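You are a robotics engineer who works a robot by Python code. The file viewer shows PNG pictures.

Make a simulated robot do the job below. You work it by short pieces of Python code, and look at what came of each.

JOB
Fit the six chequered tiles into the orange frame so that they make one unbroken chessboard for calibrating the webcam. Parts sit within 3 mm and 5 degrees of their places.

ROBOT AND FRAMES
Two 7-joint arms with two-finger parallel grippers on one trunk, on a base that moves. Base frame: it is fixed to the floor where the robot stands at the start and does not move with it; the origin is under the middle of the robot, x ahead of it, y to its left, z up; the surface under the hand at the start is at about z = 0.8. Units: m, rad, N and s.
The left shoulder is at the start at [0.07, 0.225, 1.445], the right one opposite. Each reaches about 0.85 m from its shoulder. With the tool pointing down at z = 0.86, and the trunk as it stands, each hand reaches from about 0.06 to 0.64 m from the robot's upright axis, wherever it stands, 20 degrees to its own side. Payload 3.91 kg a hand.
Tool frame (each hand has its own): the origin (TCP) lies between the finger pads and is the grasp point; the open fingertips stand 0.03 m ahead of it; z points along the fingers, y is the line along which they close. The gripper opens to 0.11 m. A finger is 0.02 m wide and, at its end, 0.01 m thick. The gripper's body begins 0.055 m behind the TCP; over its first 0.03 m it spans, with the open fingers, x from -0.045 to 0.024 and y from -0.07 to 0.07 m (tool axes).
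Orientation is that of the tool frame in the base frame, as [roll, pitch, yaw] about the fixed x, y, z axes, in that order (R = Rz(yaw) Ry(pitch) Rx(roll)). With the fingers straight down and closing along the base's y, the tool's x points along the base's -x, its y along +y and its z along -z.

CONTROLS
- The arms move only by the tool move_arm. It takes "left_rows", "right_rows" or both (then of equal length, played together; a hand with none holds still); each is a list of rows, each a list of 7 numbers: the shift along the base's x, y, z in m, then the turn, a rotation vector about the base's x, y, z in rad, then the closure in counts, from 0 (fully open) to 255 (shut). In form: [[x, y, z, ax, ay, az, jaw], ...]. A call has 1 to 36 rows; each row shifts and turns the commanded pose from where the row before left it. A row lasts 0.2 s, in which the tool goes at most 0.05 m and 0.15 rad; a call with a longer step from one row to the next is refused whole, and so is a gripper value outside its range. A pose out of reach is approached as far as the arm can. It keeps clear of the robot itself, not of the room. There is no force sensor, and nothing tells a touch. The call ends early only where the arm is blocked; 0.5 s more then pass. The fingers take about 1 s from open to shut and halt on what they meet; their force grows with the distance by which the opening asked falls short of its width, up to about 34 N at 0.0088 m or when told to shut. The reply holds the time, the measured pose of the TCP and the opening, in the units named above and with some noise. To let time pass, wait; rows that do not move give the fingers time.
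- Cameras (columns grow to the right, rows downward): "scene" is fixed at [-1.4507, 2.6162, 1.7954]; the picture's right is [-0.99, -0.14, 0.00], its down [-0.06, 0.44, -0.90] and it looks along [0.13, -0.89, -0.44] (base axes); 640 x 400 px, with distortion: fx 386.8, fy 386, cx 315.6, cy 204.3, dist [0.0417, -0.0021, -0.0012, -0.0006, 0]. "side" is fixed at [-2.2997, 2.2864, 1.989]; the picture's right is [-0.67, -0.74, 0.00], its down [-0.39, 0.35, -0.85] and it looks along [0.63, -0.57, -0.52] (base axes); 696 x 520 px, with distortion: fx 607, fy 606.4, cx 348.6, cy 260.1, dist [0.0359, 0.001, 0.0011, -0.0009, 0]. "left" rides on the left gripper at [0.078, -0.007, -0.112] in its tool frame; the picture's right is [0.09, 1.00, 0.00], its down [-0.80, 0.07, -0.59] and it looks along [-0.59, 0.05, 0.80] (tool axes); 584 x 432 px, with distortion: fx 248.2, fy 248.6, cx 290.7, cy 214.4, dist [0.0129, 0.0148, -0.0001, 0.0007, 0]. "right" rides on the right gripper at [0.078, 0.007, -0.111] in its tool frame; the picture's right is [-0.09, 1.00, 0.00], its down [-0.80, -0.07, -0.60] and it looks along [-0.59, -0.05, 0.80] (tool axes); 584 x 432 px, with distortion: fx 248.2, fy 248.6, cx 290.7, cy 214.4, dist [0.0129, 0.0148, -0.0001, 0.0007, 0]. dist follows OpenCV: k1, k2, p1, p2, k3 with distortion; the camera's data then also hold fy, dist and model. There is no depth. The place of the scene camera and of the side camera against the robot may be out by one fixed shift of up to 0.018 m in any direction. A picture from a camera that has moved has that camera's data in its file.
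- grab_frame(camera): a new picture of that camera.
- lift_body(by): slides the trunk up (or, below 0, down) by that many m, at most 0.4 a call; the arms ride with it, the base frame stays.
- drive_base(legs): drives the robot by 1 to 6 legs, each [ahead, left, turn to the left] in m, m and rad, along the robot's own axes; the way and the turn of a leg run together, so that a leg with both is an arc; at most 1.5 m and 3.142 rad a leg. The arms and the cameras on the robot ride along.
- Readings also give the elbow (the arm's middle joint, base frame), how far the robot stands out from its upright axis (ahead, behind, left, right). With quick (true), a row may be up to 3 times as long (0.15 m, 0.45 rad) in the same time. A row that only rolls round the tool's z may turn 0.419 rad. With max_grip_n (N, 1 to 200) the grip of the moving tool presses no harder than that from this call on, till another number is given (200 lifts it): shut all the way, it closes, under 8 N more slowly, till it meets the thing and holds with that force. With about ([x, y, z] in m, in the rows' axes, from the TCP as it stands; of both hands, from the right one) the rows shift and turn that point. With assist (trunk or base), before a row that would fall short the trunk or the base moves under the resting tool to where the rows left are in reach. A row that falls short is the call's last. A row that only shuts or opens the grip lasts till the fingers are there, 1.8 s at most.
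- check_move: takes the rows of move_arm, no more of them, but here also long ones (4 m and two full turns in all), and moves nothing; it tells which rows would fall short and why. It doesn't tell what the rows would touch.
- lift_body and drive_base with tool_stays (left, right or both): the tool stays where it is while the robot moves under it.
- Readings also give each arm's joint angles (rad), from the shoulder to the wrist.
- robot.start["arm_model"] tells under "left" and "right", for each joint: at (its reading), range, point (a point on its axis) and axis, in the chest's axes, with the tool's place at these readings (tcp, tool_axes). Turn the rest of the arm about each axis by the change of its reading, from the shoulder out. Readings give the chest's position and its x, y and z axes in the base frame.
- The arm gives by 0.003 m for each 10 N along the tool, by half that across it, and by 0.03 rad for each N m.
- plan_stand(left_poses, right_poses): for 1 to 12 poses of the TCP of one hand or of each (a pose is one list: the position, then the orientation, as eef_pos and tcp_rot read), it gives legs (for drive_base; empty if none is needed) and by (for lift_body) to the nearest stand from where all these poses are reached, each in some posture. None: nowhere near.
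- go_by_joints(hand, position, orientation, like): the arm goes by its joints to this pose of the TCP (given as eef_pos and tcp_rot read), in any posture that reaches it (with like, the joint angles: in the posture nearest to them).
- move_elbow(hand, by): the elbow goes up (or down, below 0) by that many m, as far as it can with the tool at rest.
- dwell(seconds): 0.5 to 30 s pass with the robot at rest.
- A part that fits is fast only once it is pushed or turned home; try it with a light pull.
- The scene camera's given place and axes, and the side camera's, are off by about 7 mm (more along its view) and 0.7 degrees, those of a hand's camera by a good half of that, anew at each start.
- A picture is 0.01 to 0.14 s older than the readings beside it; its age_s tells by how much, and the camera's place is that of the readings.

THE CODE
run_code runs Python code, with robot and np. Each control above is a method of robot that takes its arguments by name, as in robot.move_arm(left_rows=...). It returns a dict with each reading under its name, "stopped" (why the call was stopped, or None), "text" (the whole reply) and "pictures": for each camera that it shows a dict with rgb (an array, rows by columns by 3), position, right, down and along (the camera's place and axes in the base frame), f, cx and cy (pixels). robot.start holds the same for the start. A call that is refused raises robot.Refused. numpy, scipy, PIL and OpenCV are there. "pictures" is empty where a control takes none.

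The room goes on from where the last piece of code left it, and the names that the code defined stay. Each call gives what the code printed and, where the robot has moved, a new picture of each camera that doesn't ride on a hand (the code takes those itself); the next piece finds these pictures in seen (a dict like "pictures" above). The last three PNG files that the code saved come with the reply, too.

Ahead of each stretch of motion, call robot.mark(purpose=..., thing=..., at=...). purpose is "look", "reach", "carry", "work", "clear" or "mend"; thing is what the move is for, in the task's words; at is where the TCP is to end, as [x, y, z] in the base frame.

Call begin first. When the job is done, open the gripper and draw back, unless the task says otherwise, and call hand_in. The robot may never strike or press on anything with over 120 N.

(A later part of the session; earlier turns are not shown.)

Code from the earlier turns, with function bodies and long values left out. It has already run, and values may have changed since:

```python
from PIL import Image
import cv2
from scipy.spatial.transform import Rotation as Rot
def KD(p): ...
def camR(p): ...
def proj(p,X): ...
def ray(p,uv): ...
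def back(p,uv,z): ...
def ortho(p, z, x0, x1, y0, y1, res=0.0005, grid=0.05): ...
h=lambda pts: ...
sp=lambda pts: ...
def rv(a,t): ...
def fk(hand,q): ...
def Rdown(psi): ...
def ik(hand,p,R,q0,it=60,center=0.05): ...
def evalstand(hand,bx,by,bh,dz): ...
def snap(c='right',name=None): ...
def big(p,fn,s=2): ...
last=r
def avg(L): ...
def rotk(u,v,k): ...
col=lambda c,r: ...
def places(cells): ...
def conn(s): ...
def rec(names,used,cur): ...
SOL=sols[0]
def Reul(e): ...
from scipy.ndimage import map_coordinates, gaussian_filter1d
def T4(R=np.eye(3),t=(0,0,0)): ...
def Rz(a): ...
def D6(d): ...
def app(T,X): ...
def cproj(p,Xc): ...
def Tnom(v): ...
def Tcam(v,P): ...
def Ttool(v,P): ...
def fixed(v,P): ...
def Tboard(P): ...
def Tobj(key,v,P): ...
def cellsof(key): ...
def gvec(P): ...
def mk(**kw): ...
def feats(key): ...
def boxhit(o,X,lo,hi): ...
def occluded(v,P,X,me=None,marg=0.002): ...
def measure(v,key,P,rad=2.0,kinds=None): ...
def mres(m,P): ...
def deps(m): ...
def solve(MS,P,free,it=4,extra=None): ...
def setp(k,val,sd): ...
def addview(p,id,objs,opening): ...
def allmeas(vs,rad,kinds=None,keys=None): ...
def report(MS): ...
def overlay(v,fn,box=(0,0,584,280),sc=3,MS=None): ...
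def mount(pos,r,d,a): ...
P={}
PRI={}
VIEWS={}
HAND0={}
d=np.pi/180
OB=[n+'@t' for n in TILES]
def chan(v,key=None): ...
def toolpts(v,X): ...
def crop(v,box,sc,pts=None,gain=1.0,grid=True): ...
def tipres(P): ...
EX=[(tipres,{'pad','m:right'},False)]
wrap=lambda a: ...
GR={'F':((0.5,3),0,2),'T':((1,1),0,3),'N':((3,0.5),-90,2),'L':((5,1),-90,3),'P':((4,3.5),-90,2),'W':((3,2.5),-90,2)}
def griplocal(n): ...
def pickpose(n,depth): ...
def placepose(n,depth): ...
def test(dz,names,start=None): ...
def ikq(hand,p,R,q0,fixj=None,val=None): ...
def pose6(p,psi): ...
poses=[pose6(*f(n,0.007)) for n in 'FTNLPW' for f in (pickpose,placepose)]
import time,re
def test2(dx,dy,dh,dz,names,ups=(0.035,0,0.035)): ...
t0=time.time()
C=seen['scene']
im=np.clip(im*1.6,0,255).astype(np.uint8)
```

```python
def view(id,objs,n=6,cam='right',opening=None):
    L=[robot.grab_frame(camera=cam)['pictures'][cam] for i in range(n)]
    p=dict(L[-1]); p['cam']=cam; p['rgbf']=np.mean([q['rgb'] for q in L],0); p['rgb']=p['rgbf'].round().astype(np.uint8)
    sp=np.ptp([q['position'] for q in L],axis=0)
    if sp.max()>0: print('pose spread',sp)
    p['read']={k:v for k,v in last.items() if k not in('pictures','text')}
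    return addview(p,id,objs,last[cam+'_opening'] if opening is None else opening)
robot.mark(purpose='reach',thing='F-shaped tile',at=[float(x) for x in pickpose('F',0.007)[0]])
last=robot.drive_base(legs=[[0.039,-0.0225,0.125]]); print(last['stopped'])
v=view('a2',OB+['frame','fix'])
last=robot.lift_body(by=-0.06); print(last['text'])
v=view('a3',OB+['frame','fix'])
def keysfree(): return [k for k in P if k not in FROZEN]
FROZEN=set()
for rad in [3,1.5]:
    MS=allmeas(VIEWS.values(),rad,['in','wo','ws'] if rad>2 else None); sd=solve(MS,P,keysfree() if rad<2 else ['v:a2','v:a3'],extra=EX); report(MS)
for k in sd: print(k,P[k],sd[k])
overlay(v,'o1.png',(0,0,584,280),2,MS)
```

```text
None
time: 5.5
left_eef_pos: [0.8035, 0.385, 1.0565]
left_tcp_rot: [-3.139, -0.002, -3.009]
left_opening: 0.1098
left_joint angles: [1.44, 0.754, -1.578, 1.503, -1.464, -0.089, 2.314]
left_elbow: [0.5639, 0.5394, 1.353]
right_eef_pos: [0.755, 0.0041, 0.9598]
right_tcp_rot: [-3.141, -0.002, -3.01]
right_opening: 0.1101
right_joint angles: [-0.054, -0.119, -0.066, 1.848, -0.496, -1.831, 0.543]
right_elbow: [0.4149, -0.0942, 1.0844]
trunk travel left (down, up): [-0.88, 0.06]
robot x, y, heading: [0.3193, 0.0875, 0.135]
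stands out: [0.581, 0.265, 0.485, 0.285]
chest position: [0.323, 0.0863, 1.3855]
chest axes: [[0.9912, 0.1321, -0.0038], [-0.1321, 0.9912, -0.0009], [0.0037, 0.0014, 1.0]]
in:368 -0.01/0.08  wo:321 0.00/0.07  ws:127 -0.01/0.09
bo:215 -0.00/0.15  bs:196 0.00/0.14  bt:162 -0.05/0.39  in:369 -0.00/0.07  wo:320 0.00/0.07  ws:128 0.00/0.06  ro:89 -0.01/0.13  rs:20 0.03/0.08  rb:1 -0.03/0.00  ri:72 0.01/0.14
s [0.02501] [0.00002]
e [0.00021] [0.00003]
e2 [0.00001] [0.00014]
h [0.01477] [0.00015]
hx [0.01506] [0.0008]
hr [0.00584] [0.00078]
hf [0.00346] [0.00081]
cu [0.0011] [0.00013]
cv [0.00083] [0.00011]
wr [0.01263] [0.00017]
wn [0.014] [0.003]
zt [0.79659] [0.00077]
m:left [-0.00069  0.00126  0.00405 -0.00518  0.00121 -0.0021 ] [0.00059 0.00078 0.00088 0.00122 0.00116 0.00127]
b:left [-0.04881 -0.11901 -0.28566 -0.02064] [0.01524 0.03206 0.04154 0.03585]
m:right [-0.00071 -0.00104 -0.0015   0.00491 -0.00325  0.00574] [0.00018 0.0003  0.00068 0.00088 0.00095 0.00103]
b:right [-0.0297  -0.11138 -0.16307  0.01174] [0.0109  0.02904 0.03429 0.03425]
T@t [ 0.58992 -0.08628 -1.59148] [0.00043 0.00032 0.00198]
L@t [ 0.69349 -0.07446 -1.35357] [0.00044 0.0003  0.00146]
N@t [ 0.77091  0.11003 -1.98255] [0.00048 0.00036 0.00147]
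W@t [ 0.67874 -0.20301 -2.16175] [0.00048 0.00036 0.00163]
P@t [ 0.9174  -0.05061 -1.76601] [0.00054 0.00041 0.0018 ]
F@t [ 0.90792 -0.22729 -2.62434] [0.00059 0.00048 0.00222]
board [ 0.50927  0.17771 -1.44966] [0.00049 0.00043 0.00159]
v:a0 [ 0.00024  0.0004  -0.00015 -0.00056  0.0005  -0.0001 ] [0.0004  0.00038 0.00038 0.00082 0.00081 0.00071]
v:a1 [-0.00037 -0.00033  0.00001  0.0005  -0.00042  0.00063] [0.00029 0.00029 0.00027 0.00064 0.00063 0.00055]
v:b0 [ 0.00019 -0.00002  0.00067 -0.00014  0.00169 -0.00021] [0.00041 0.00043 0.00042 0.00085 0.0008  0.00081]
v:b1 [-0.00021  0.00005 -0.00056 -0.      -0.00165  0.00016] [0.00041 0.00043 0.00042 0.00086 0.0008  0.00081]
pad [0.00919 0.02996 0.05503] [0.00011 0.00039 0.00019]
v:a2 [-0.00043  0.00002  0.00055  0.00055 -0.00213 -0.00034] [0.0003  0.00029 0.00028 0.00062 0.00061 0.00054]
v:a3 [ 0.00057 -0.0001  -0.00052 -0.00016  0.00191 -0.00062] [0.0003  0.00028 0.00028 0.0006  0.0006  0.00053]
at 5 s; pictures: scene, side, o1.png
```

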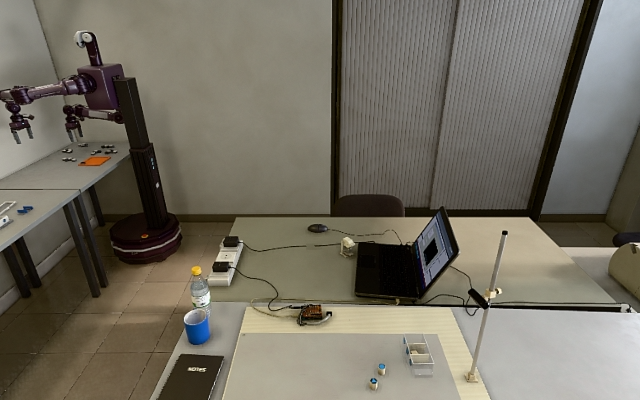

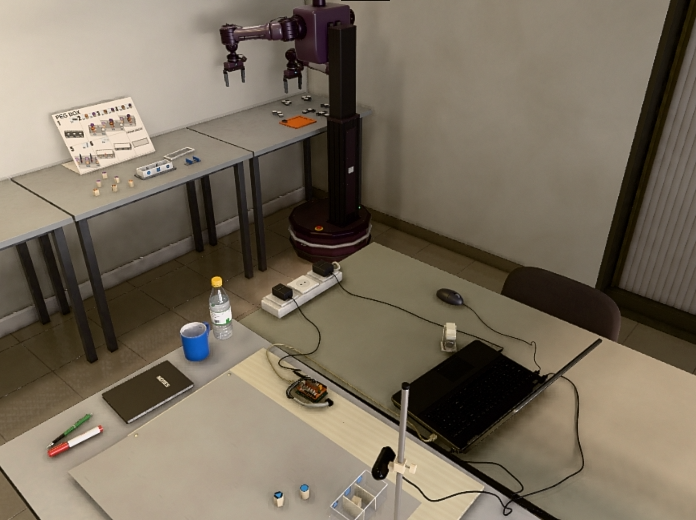

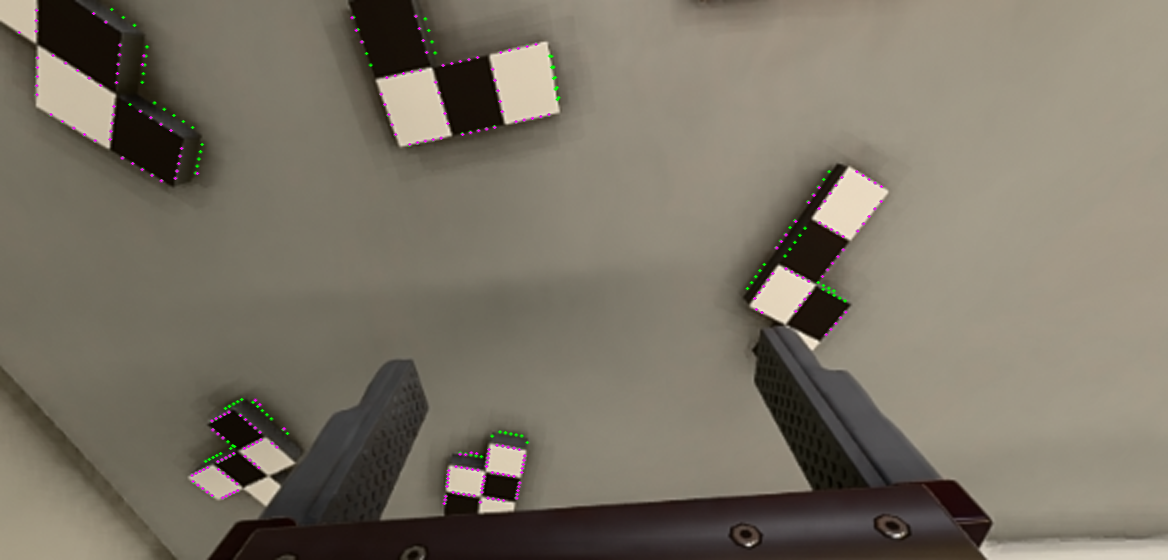

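```python
VSD=[0.0005]*3+[0.0015]*3
for i in VIEWS: PRI['v:'+i]=(np.zeros(6),np.array(VSD))
ST=dict(jaw=0.0)
def cnt(o): return float(np.clip(255*(1-o/0.11),0,255))
def psiof(R): return float(np.arctan2(-R[1,0],-R[0,0]))
def tiltof(R): return Rot.from_matrix(R@Rdown(psiof(R)).T).as_rotvec()
def bez(C,t):
    C=[np.asarray(c,float)[None]*np.ones((len(t),1)) for c in C]
    while len(C)>1: C=[a*(1-t[:,None])+b*t[:,None] for a,b in zip(C[:-1],C[1:])]
    return C[0]
sst=lambda x:(lambda y:y*y*(3-2*y))(np.clip(x,0,1))
def path(T0,T1,ctrl=(),jaw=None,vp=0.042,vr=0.135,rw=(0.0,1.0),jw=(0.2,0.8),nmin=2,ramp=2):
    t=np.linspace(0,1,400); X=bez([T0[:3,3],*ctrl,T1[:3,3]],t)
    w=Rot.from_matrix(T1[:3,:3]@T0[:3,:3].T).as_rotvec(); u=np.clip((t-rw[0])/(rw[1]-rw[0]),0,1); f=0.5*u+0.5*sst(u)
    m=np.r_[0,np.cumsum(np.maximum(np.linalg.norm(np.diff(X,axis=0),axis=1)/vp,np.diff(f)*np.linalg.norm(w)/vr)+1e-9)]
    N=max(nmin,int(np.ceil(m[-1]+ramp))); k=np.arange(N); sp=np.minimum(1,np.minimum(k+1,N-k)/(ramp+1)); s=np.r_[0,np.cumsum(sp)]/sp.sum()*m[-1]
    ti=np.interp(s,m,t); Xi=np.stack([np.interp(ti,t,X[:,i]) for i in range(3)],1); fi=np.interp(ti,t,f)
    j0=ST['jaw']; j1=j0 if jaw is None else jaw; J=j0+(j1-j0)*np.clip((ti-jw[0])/(jw[1]-jw[0]),0,1)
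    return [[*map(float,Xi[i+1]-Xi[i]),*map(float,w*(fi[i+1]-fi[i])),float(J[i+1])] for i in range(N)]
CMD=[np.zeros(3),np.eye(3)]; HIST=[]
def run(rows,check=True,**kw):
    global last
    if check:
        t=robot.check_move(right_rows=rows)['text']
        if not t.startswith('every'): raise RuntimeError(t)
    last=robot.move_arm(right_rows=rows,**kw); ST['jaw']=rows[-1][6]
    for r in rows: CMD[0]=CMD[0]+r[:3]; CMD[1]=Rot.from_rotvec(r[3:6]).as_matrix()@CMD[1]
    R=Reul(last['right_tcp_rot'])
    print('rows',len(rows),'stopped',last['stopped'],'t',last['time'],'tcp',last['right_eef_pos'],'psi %.2f'%(psiof(R)/d),'open',last['right_opening'],'q',last['right_joint angles'],'elbow',last['right_elbow'],'chest',last['chest position'])
    return last
def show(T,nm=''): print(nm,(T[:3,3]*1000).round(2),'psi %.2f'%(psiof(T[:3,:3])/d),'tilt mrad',(tiltof(T[:3,:3])[:2]*1000).round(1))
def Tp(p,psi): return T4(Rdown(psi),p)
T0=Ttool(VIEWS['a3'],P); show(T0)
CMD=[T0[:3,3].copy(),T0[:3,:3].copy()]
p,psi=pickpose('F',0.007); T1=Tp(p+[0,0,0.022],psi)
rows=path(T0,T1,[T1[:3,3]+[0,0,0.06]],jaw=cnt(0.068))
print(np.array(rows).round(3))
robot.mark(purpose='reach',thing='F-shaped tile',at=[float(x) for x in p])
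run(rows)
v=view('F1',OB+['frame','fix'])
def fitview(v,extra_keys=(),rads=(6,3,1.5)):
    for rad in rads:
        MS=allmeas([v],rad,['in','wo','ws'] if rad>2 else None); sd=solve(MS,P,['v:'+v['id'],*extra_keys],it=3)
    report(MS); return MS
MS=fitview(v); print(P['v:F1']); show(Ttool(v,P),'seen'); show(T1,'aim')
overlay(v,'o1.png',(0,0,584,280),2,MS)
```

```text
[754.39   2.8  959.56] psi 7.51 tilt mrad [-2.2  1.1]
[[ 0.008 -0.011 -0.002  0.    -0.    -0.016  0.   ]
 [ 0.016 -0.022 -0.005  0.    -0.    -0.04   0.   ]
 [ 0.024 -0.033 -0.008  0.    -0.    -0.081  0.   ]
 [ 0.024 -0.033 -0.009  0.    -0.    -0.109  8.774]
 [ 0.023 -0.031 -0.01   0.    -0.    -0.133 24.851]
 [ 0.018 -0.025 -0.009  0.    -0.    -0.134 39.964]
 [ 0.015 -0.021 -0.009  0.    -0.    -0.134 54.712]
 [ 0.013 -0.017 -0.01   0.    -0.    -0.134 69.709]
 [ 0.01  -0.014 -0.011  0.    -0.    -0.134 85.688]
 [ 0.008 -0.011 -0.013  0.    -0.    -0.134 97.364]
 [ 0.003 -0.005 -0.011  0.    -0.    -0.09  97.364]
 [ 0.001 -0.001 -0.008  0.    -0.    -0.045 97.364]]
rows 12 stopped None t 8.9 tcp [0.9182, -0.2213, 0.856] psi -60.19 open 0.0677 q [0.449, 0.138, 0.29, 0.944, 0.016, -1.407, 0.846] elbow [0.5691, -0.1565, 1.1259] chest [0.3238, 0.0857, 1.3846]
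wo:20 -0.01/0.11  in:20 -0.02/0.10  ws:10 -0.04/0.06  bo:6 0.00/0.11  bs:5 -0.02/0.11
[ 0.00037 -0.00019  0.00035 -0.00058  0.00011  0.00124]
seen [ 918.47 -220.59  856.28] psi -60.14 tilt mrad [ 1.3 -1.9]
aim [ 918.79 -221.11  856.36] psi -60.36 tilt mrad [0. 0.]
at 9 s; pictures: scene, side, o1.png
```

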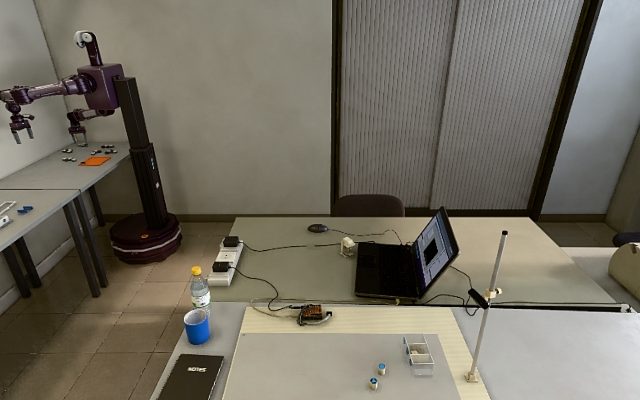

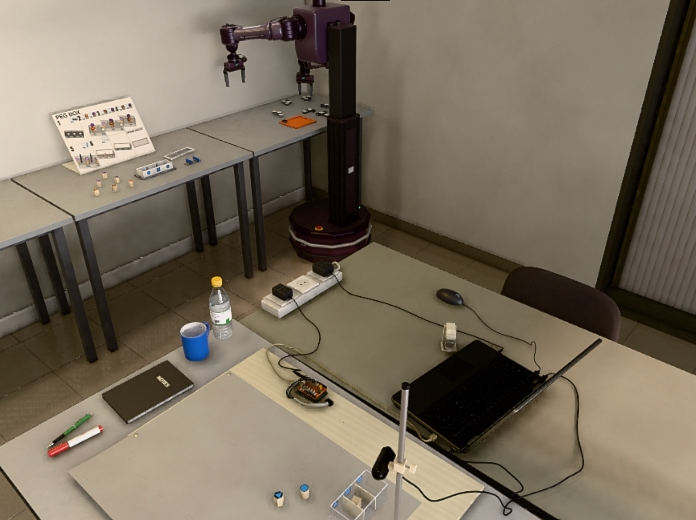

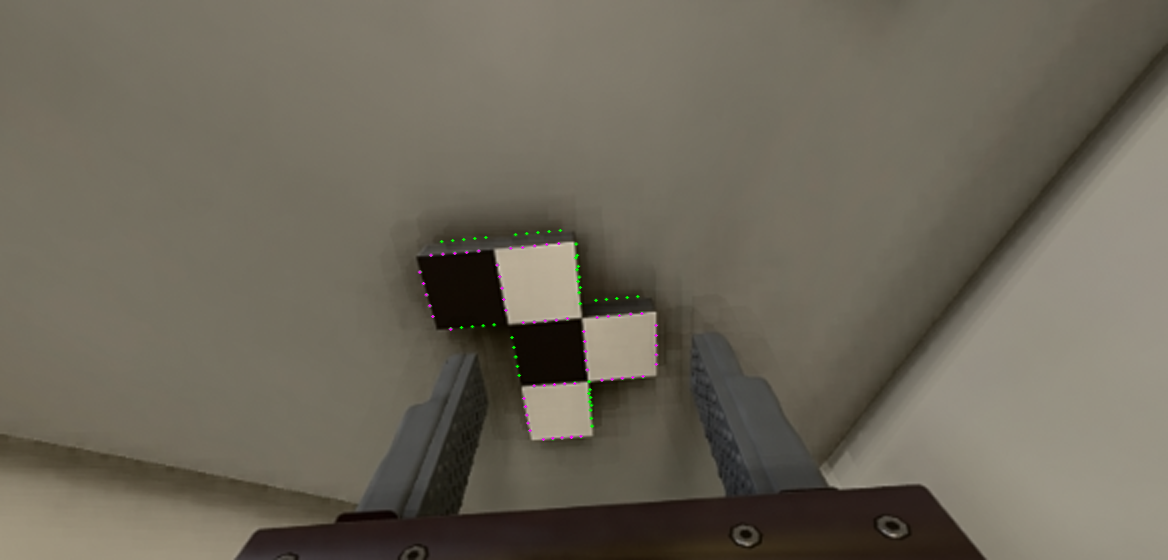

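```python
def glob(pr=(),rad=1.5):
    MS=allmeas(VIEWS.values(),rad); sd=solve(MS,P,keysfree(),it=3,extra=EX); report(MS)
    for k in pr: print(k,P[k],sd[k])
    return MS
glob(['m:right','zt','h','e','F@t','pad'])
GR['F']=((0.5,3.04),0,2)
T0=Ttool(VIEWS['F1'],P); p,psi=pickpose('F',0.007); T1=Tp(p,psi); show(T0); show(T1)
rows=path(T0,T1,vp=0.010,nmin=3)
rows+=[[0,0,0,0,0,0,255.0]]
run(rows,max_grip_n=15)
v=view('F2',[k for k in OB if k[0]!='F']+['frame','fix'])
def inhand(n,v,key):
    HAND0[key]=np.linalg.inv(Ttool(v,P))@Tobj(n+'@t',v,P); setp(key,np.zeros(6),[0.003,0.003,0.002,0.01,0.01,0.05]); v['objs'].append(key)
inhand('F',v,'F@h')
MS=fitview(v,['F@h']); print(P['F@h']); show(Ttool(v,P))
print(HAND0['F@h']@D6(P['F@h']))
overlay(v,'o1.png',(150,90,430,270),4,MS)
```

```text
bo:221 0.00/0.14  bs:196 -0.00/0.14  bt:161 -0.03/0.37  in:388 -0.00/0.08  wo:340 0.00/0.07  ws:138 0.00/0.06  ro:88 -0.01/0.12  rs:17 0.04/0.07  ri:72 -0.01/0.12
m:right [-0.0007  -0.0011  -0.00157  0.00455 -0.00335  0.00621] [0.0002  0.0003  0.00063 0.00098 0.00104 0.001  ]
zt [0.7969] [0.00072]
h [0.01474] [0.00015]
e [0.00021] [0.00003]
F@t [ 0.90761 -0.22728 -2.6239 ] [0.00044 0.00039 0.00174]
pad [0.00919 0.02996 0.05505] [0.00011 0.00039 0.00018]
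 [ 918.2  -220.64  856.43] psi -60.11 tilt mrad [ 1.1 -1.4]
 [ 918.97 -221.96  834.64] psi -60.34 tilt mrad [0. 0.]
rows 6 stopped None t 12.1 tcp [0.9189, -0.2219, 0.8337] psi -60.60 open 0.049 q [0.482, 0.147, 0.286, 0.831, 0.021, -1.33, 0.848] elbow [0.5759, -0.1556, 1.1322] chest [0.3238, 0.0856, 1.3846]
wo:14 -0.00/0.11  in:20 -0.03/0.08  ws:10 -0.02/0.14  bo:6 -0.04/0.09  bs:5 -0.02/0.08
[ 0.00028  0.00029 -0.00064  0.00075 -0.00028 -0.00121]
 [ 918.96 -222.24  834.19] psi -60.71 tilt mrad [2.  2.1]
[[-0.00529 -0.99998  0.00353  0.0008 ]
 [-0.99999  0.00529 -0.00053 -0.01263]
 [ 0.00051 -0.00353 -0.99999  0.0232 ]
 [ 0.       0.       0.       1.     ]]
at 12 s; pictures: scene, side, o1.png
```

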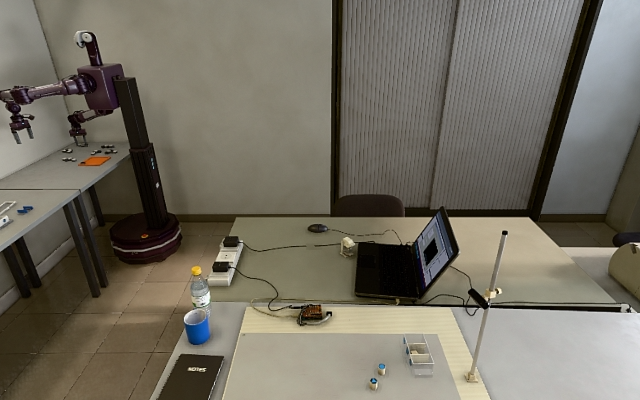

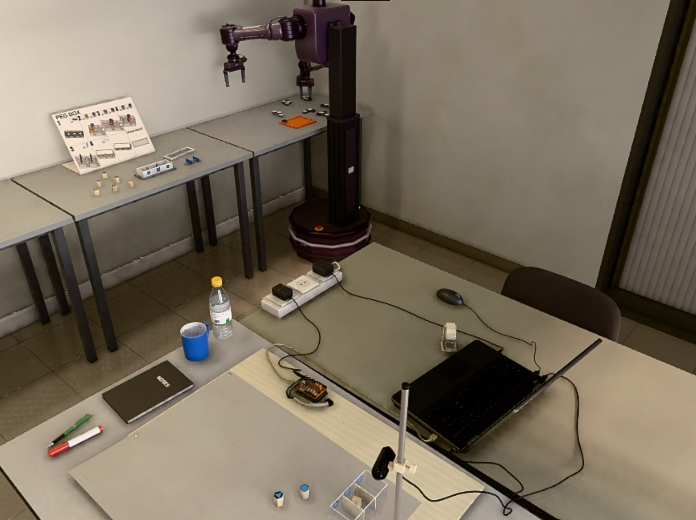

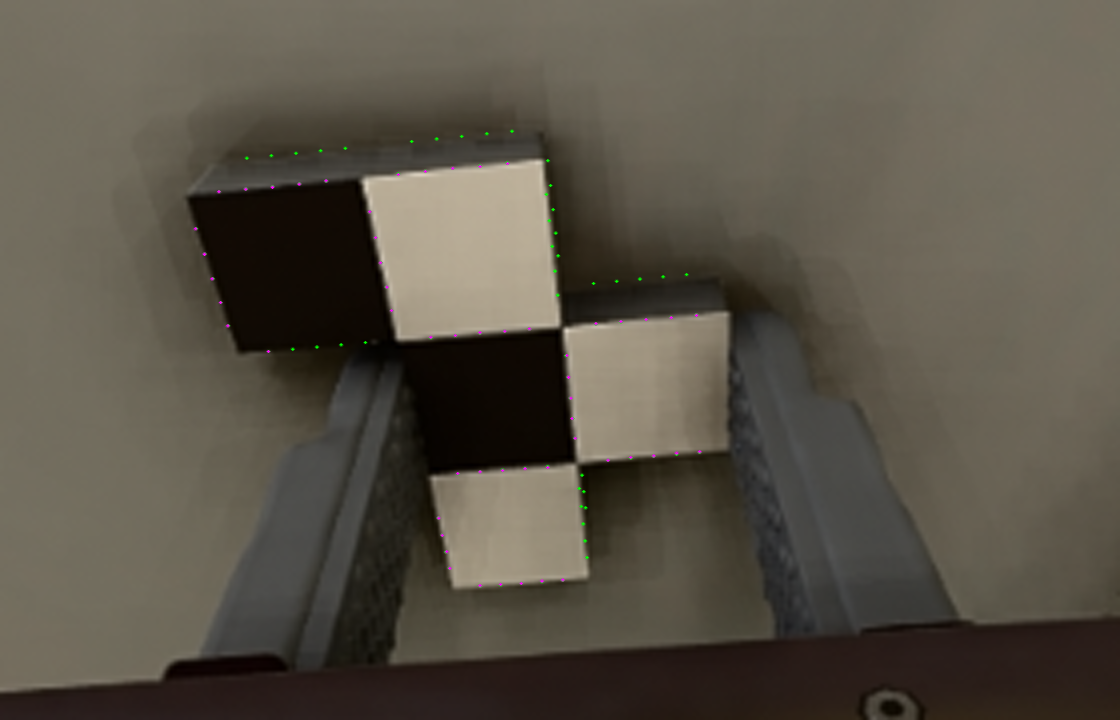

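```python
def sideimg(v,key,cell,n,depths=np.arange(-0.004,0.024,0.0001),span=0.5):
    s=P['s'][0]; n=np.array(n,float); t=np.array([-n[1],n[0]])
    a=np.linspace(-span,span,120); c=(np.array(cell)+0.5*n)*s-n*P['e'][0]
    X=np.zeros((len(depths),len(a),3)); X[...,:2]=c+a[:,None]*t*s; X[...,2]=-depths[:,None]
    uv=cproj(v,app(np.linalg.inv(Tcam(v,P))@Tobj(key,v,P),X.reshape(-1,3))).reshape(len(depths),len(a),2).astype(np.float32)
    return cv2.remap(v['rgb'],uv[...,0],uv[...,1],cv2.INTER_CUBIC), np.linalg.norm(uv[0,60]-uv[-1,60])/28
def sidesheet(items,fn,gain=2.0):
    ims=[]
    for v,key,cell,n in items:
        im,ppm=sideimg(v,key,cell,n); im=np.clip(im*gain,0,255).astype(np.uint8); im=cv2.resize(im,(120,560))
        for z in range(0,24,2): cv2.line(im,(0,(z+4)*20),(8,(z+4)*20),(0,255,0)); cv2.putText(im,str(z),(10,(z+4)*20+4),0,0.35,(0,255,0))
        cv2.putText(im,f"{v['id']} {key} {ppm:.2f}",(2,555),0,0.4,(255,0,255)); ims.append(im)
    Image.fromarray(np.hstack(ims)).save(fn)
V=VIEWS
sidesheet([(V['F2'],'F@h',(1,-1),(0,-1)),(V['F2'],'F@h',(0,-1),(0,-1)),(V['F2'],'F@h',(-1,0),(0,-1)),(V['F1'],'F@t',(0,-1),(0,-1)),(V['a0'],'T@t',(0,-2),(0,-1)),(V['a0'],'T@t',(1,0),(0,-1)),(V['a3'],'W@t',(0,0),(-1,0)),(V['a3'],'W@t',(-1,1),(-1,0)),(V['a3'],'P@t',(0,-1),(0,-1)),(V['a3'],'N@t',(0,-1),(1,0)),(V['a0'],'fix',(0,0),(0,-1)),(V['a0'],'fix',(0,0),(1,0))],'o1.png')
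```

```text
at 12 s; pictures: o1.png
```

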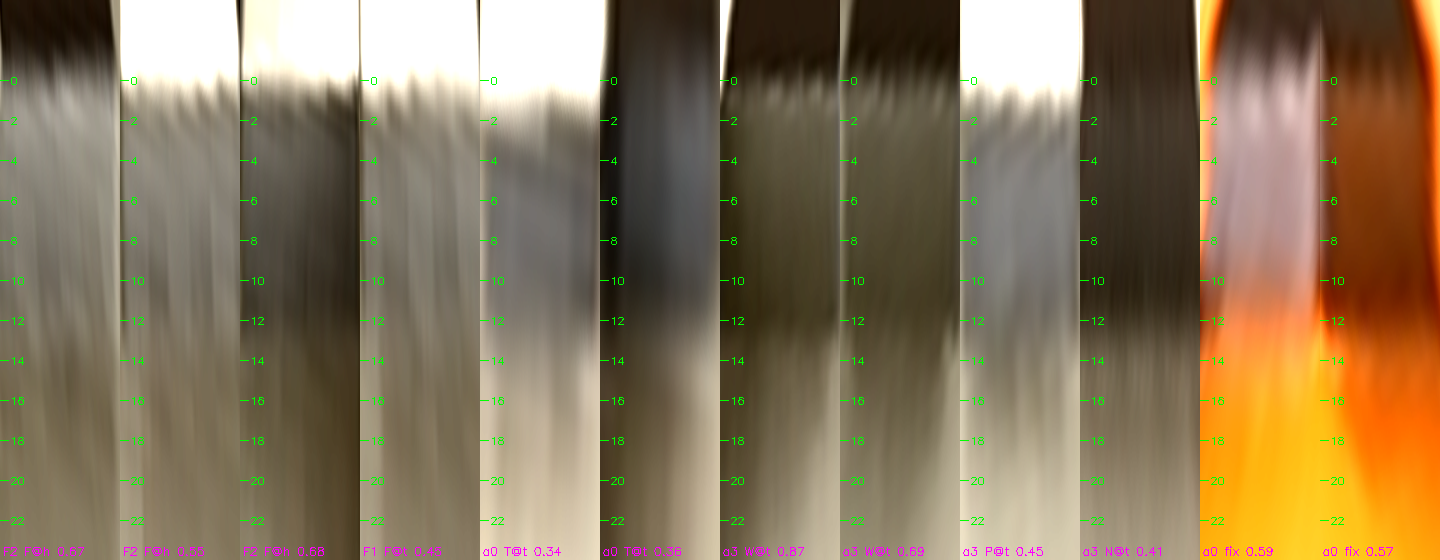

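```python
setp('h',0.012,0.0001); setp('hx',0.012,0.0002); P['zt']+=0.00274; FROZEN={'h'}
P['hr'][0]=0.003; PRI['hr']=(np.array([0.004]),np.array([0.003]))
KINDS=['in','wo','ws','bo','bs','ri','rs','ro','rv','rb']
_allmeas=allmeas
def allmeas(vs,rad,kinds=None,keys=None): return _allmeas(vs,rad,KINDS if kinds is None else kinds,keys)
glob(['m:right','zt','hf','hr','hx','e','board','F@h'])
def Thand(key): return HAND0[key]@D6(P[key])
def Tgoal(n,key,du=0,dv=0,dz=0,dth=0):
    k,c,r=SOL[n][:3]; s=P['s'][0]
    return Tboard(P)@T4(Rz(k*np.pi/2+dth),[c*s+du*1e-3,r*s+dv*1e-3,P['h'][0]+dz*1e-3])@np.linalg.inv(Thand(key))
def level(T): # same TCP, tool straight down
    return Tp(T[:3,3],psiof(T[:3,:3]))
T0=Ttool(VIEWS['F2'],P); T1=level(Tgoal('F','F@h',1.5,-1.5,16)); show(T0); show(T1)
rows=path(T0,T1,[T0[:3,3]+[0,0,0.07],T1[:3,3]+[0,0,0.05]],rw=(0.1,0.9),ramp=3)
print((T0[:3,3]+np.cumsum(np.array(rows)[:,:3],0)).round(3).T)
robot.mark(purpose='carry',thing='F-shaped tile',at=[float(x) for x in Tgoal('F','F@h')[:3,3]])
run(rows)
OBJ=[k for k in OB if k[0]!='F']+['frame','fix']
v=view('F3',OBJ+['F@h'])
big(v,'o2.png')
overlay(v,'o1.png',(100,30,480,270),3)
```

```text
bo:228 0.00/0.13  bs:183 -0.01/0.11  in:408 -0.00/0.08  wo:354 -0.00/0.08  ws:148 0.01/0.06  ro:88 -0.01/0.12  ri:72 -0.00/0.15
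m:right [-0.00069 -0.0011  -0.00161  0.00444 -0.00337  0.00621] [0.0002  0.0003  0.0006  0.00099 0.00104 0.001  ]
zt [0.7997] [0.00067]
hf [0.00371] [0.00037]
hr [0.00339] [0.00043]
hx [0.01201] [0.0002]
e [0.00022] [0.00002]
board [ 0.50945  0.17759 -1.44968] [0.0005  0.00045 0.00155]
F@h [ 0.00028  0.00028 -0.00061  0.00091 -0.00033 -0.00119] [0.0001  0.00029 0.00062 0.00272 0.00361 0.00191]
 [ 918.96 -222.24  834.19] psi -60.71 tilt mrad [2.  2.1]
 [585.08 172.81 854.57] psi 6.64 tilt mrad [0. 0.]
[[ 0.917  0.906  0.887  0.861  0.834  0.808  0.781  0.754  0.727  0.7    0.674  0.647  0.62   0.601  0.589  0.585]
 [-0.22  -0.207 -0.185 -0.154 -0.122 -0.091 -0.059 -0.027  0.005  0.036  0.068  0.1    0.131  0.154  0.169  0.173]
 [ 0.844  0.856  0.867  0.876  0.881  0.885  0.888  0.889  0.89   0.889  0.887  0.884  0.879  0.872  0.863  0.855]]
rows 16 stopped None t 16.2 tcp [0.5829, 0.172, 0.8536] psi 6.91 open 0.049 q [-0.068, 0.106, -0.932, 1.642, -0.054, -1.51, 1.002] elbow [0.4119, -0.1475, 1.0832] chest [0.3214, 0.0881, 1.3844]
at 16 s; pictures: scene, side, o2.png, o1.png
```

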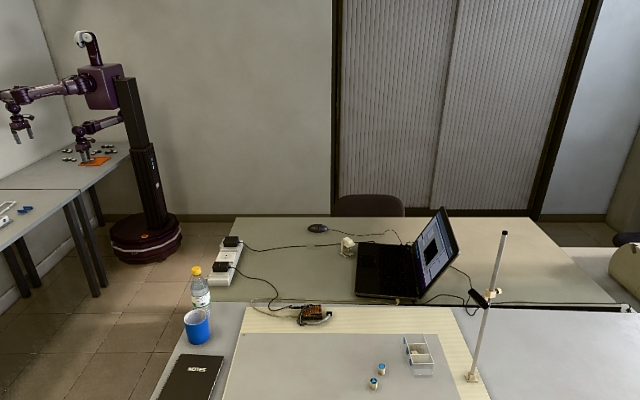

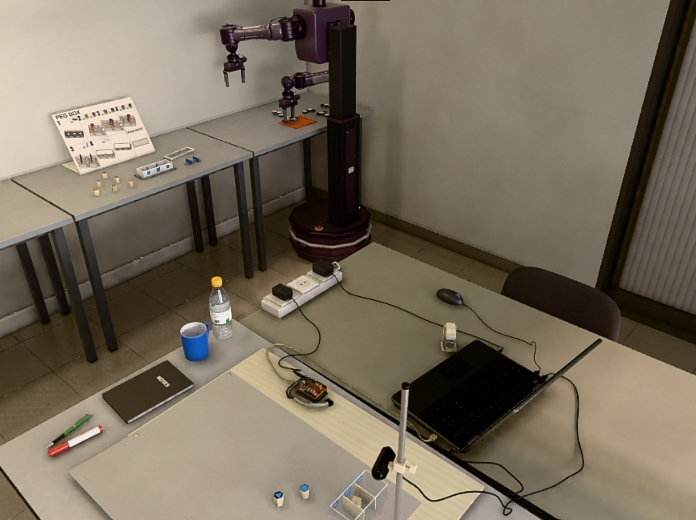

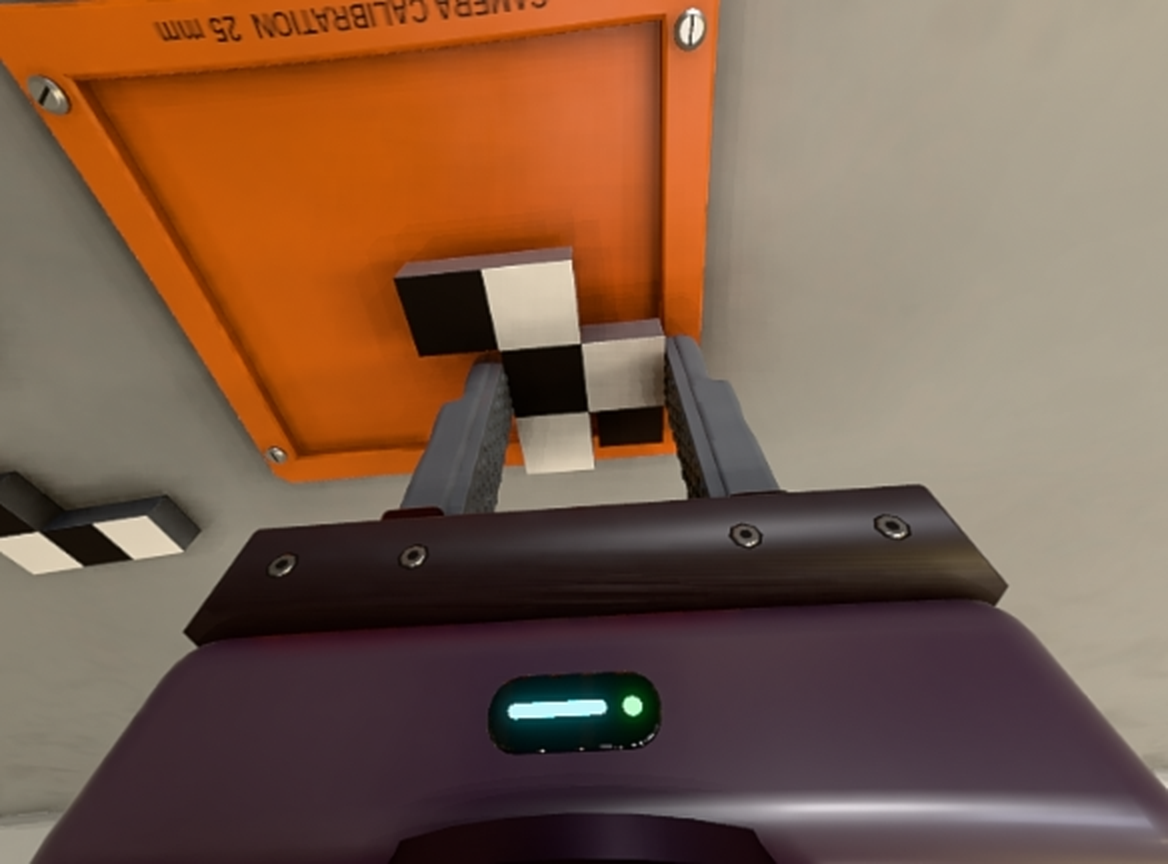

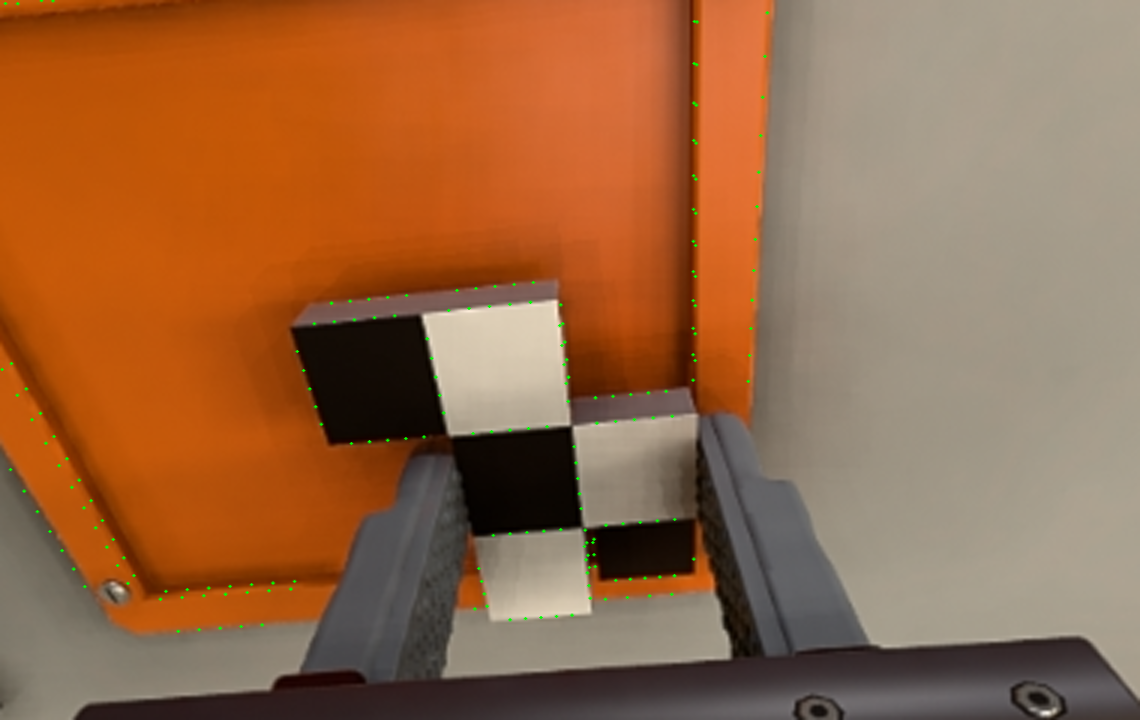

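```python
v=VIEWS['F3']
MS=fitview(v,rads=(3,2,1.5)); print(P['v:F3']); show(Ttool(v,P))
def bortho(v,z,u0,u1,v0,v1,res=0.15,lines=True,gain=1.0):
    # board coordinates in mm from the outer corner of cell (0,0); up = +v
    U,Vv=np.meshgrid(np.arange(u0,u1,res),np.arange(v1,v0,-res))
    X=np.stack([U-12.5,Vv-12.5,np.full_like(U,z)],-1)*1e-3
    uv=cproj(v,app(np.linalg.inv(Tcam(v,P))@Tboard(P),X.reshape(-1,3))).reshape(U.shape+(2,)).astype(np.float32)
    im=np.clip(cv2.remap(v['rgb'],uv[...,0],uv[...,1],cv2.INTER_CUBIC)*gain,0,255).astype(np.uint8)
    if lines:
        for a in range(0,151,25):
            for b in range(0,126,25):
                cv2.drawMarker(im,(int(round((a-u0)/res)),int(round((v1-b)/res))),(0,255,0),cv2.MARKER_CROSS,11,1)
    return im
Image.fromarray(bortho(v,P['hr'][0]*1e3,-20,170,-20,145)).save('o1.png')
Image.fromarray(np.hstack([crop(v,(300,0,370,70),9),crop(v,(10,20,80,90),9)])).save('o2.png')
Image.fromarray(np.hstack([crop(v,(115,185,185,255),9),crop(v,(280,170,350,240),9)])).save('o3.png')
```

```text
ws:15 -0.05/0.12  bs:8 -0.10/0.44  ro:43 -0.04/0.17  bo:15 0.09/0.23  wo:14 0.09/0.08  in:20 -0.12/0.20
[-0.00055  0.00001 -0.00042 -0.00104 -0.00234  0.00013]
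 [584.25 172.11 853.53] psi 6.82 tilt mrad [-0.7 -3.7]
at 16 s; pictures: o1.png, o2.png, o3.png
```

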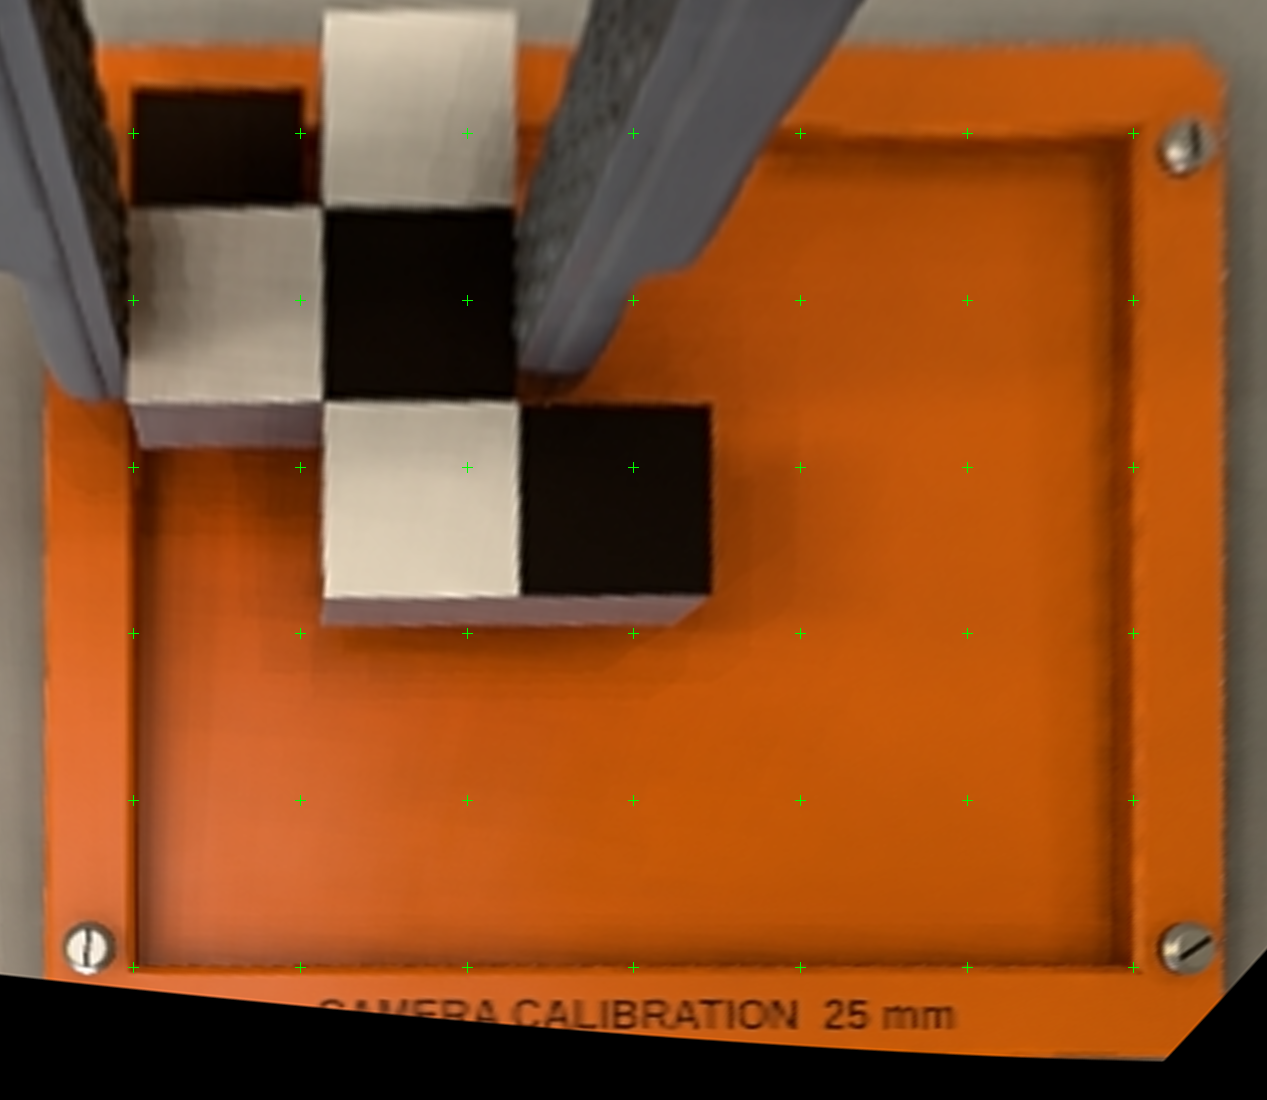

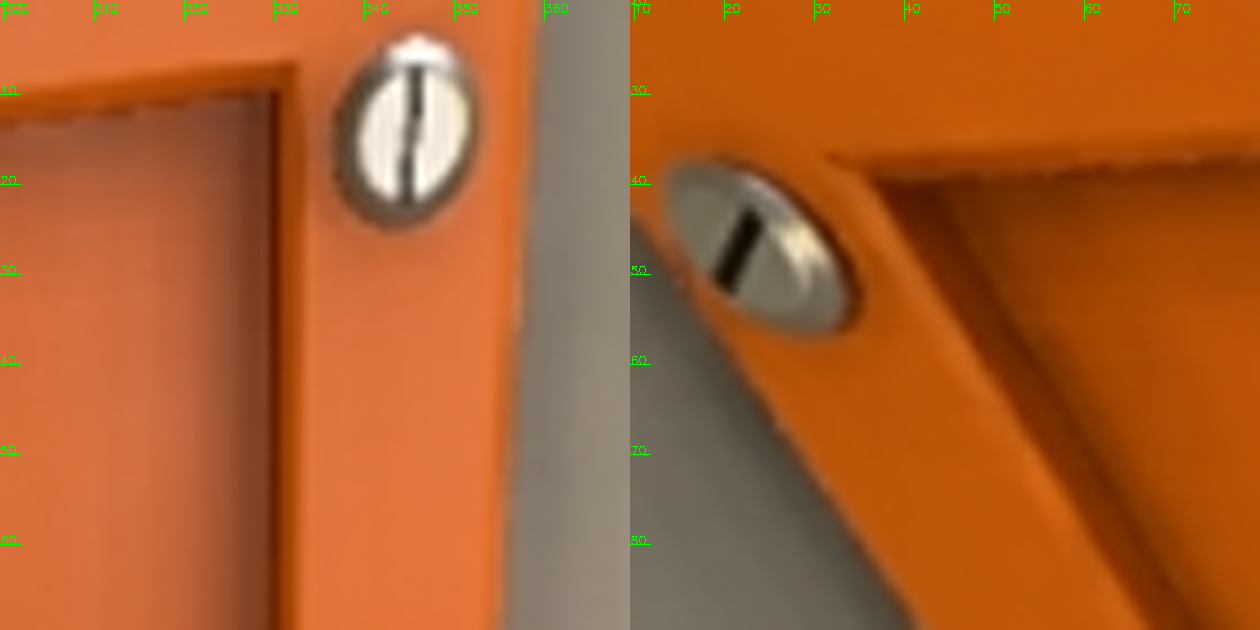

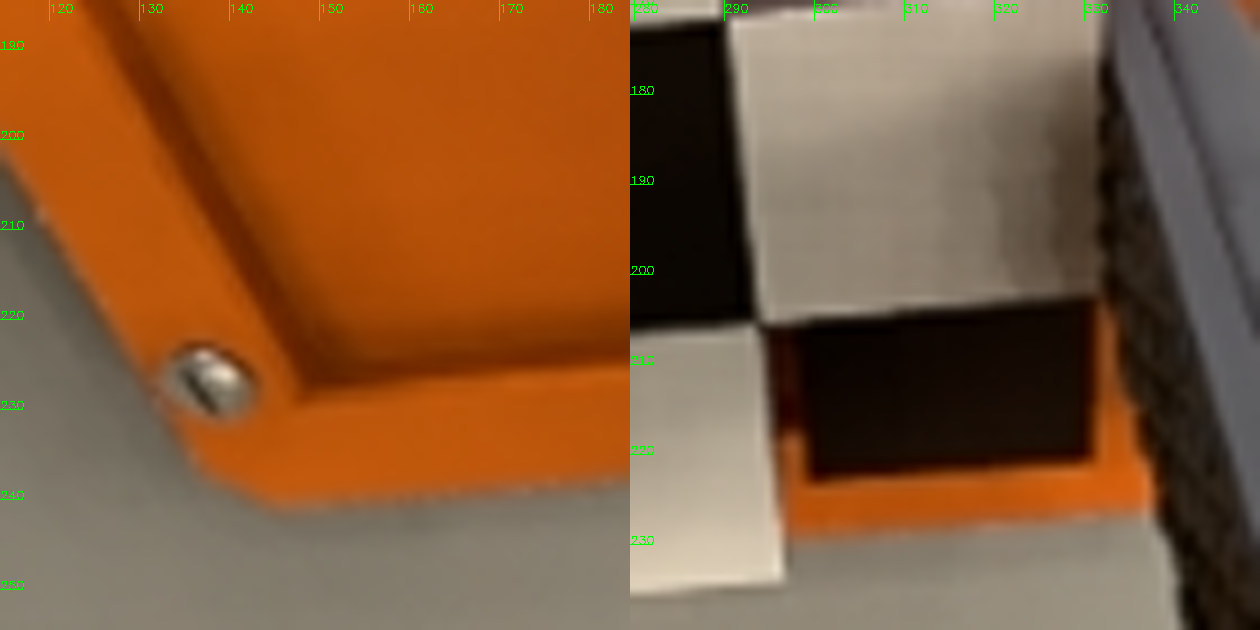

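```python
def rimprof(v,side,rng,z):
    offs=np.arange(-7,17,0.05); a=np.arange(rng[0],rng[1],0.5)
    O,A=np.meshgrid(offs,a)
    U,Vv={'L':(-O,A),'R':(150+O,A),'N':(A,-O),'F':(A,125+O)}[side]
    X=np.stack([U-12.5,Vv-12.5,np.full_like(U,z)],-1)*1e-3
    Tcb=np.linalg.inv(Tcam(v,P))@Tboard(P)
    uv=cproj(v,app(Tcb,X.reshape(-1,3)))
    pr=np.stack([map_coordinates(v['rgbf'][...,c] if 'rgbf' in v else v['rgb'][...,c].astype(float),[uv[:,1],uv[:,0]],order=3,mode='nearest').reshape(U.shape).mean(0) for c in range(3)],1)
    o=np.linalg.inv(Tcb)[:3,3]*1e3+[12.5,12.5,0]
    slope={'L':o[0],'R':150-o[0],'N':o[1],'F':125-o[1]}[side]/(o[2]-z)
    return offs,pr,slope
def plotprofs(items,fn,z):
    im=np.full((230*len(items),1240,3),255,np.uint8)
    for i,(v,side,rng) in enumerate(items):
        offs,pr,slope=rimprof(v,side,rng,z); y0=230*(i+1)-5
        for x in range(-7,17): cv2.line(im,(int((x+7)*50),y0),(int((x+7)*50),y0-225),(200,200,200) if x else (0,0,0)); cv2.putText(im,str(x),(int((x+7)*50)+2,y0),0,0.4,(0,0,0))
        for c,colr in enumerate([(255,0,0),(0,160,0),(0,0,255)]):
            cv2.polylines(im,[np.stack([(offs+7)*50,y0-pr[:,c]*0.95],1).astype(np.int32)],False,colr,1,cv2.LINE_AA)
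        cv2.putText(im,f"{v['id']} {side} slope {slope:.3f}",(5,y0-200),0,0.6,(0,0,0))
    Image.fromarray(im).save(fn)
plotprofs([(v,'L',(15,45)),(v,'R',(15,60)),(v,'N',(20,70)),(v,'F',(105,135))],'o1.png',P['hr'][0]*1e3)
Image.fromarray(crop(v,(190,115,345,185),9,gain=1.3)).save('o2.png')
```

```text
at 16 s; pictures: o1.png, o2.png
```

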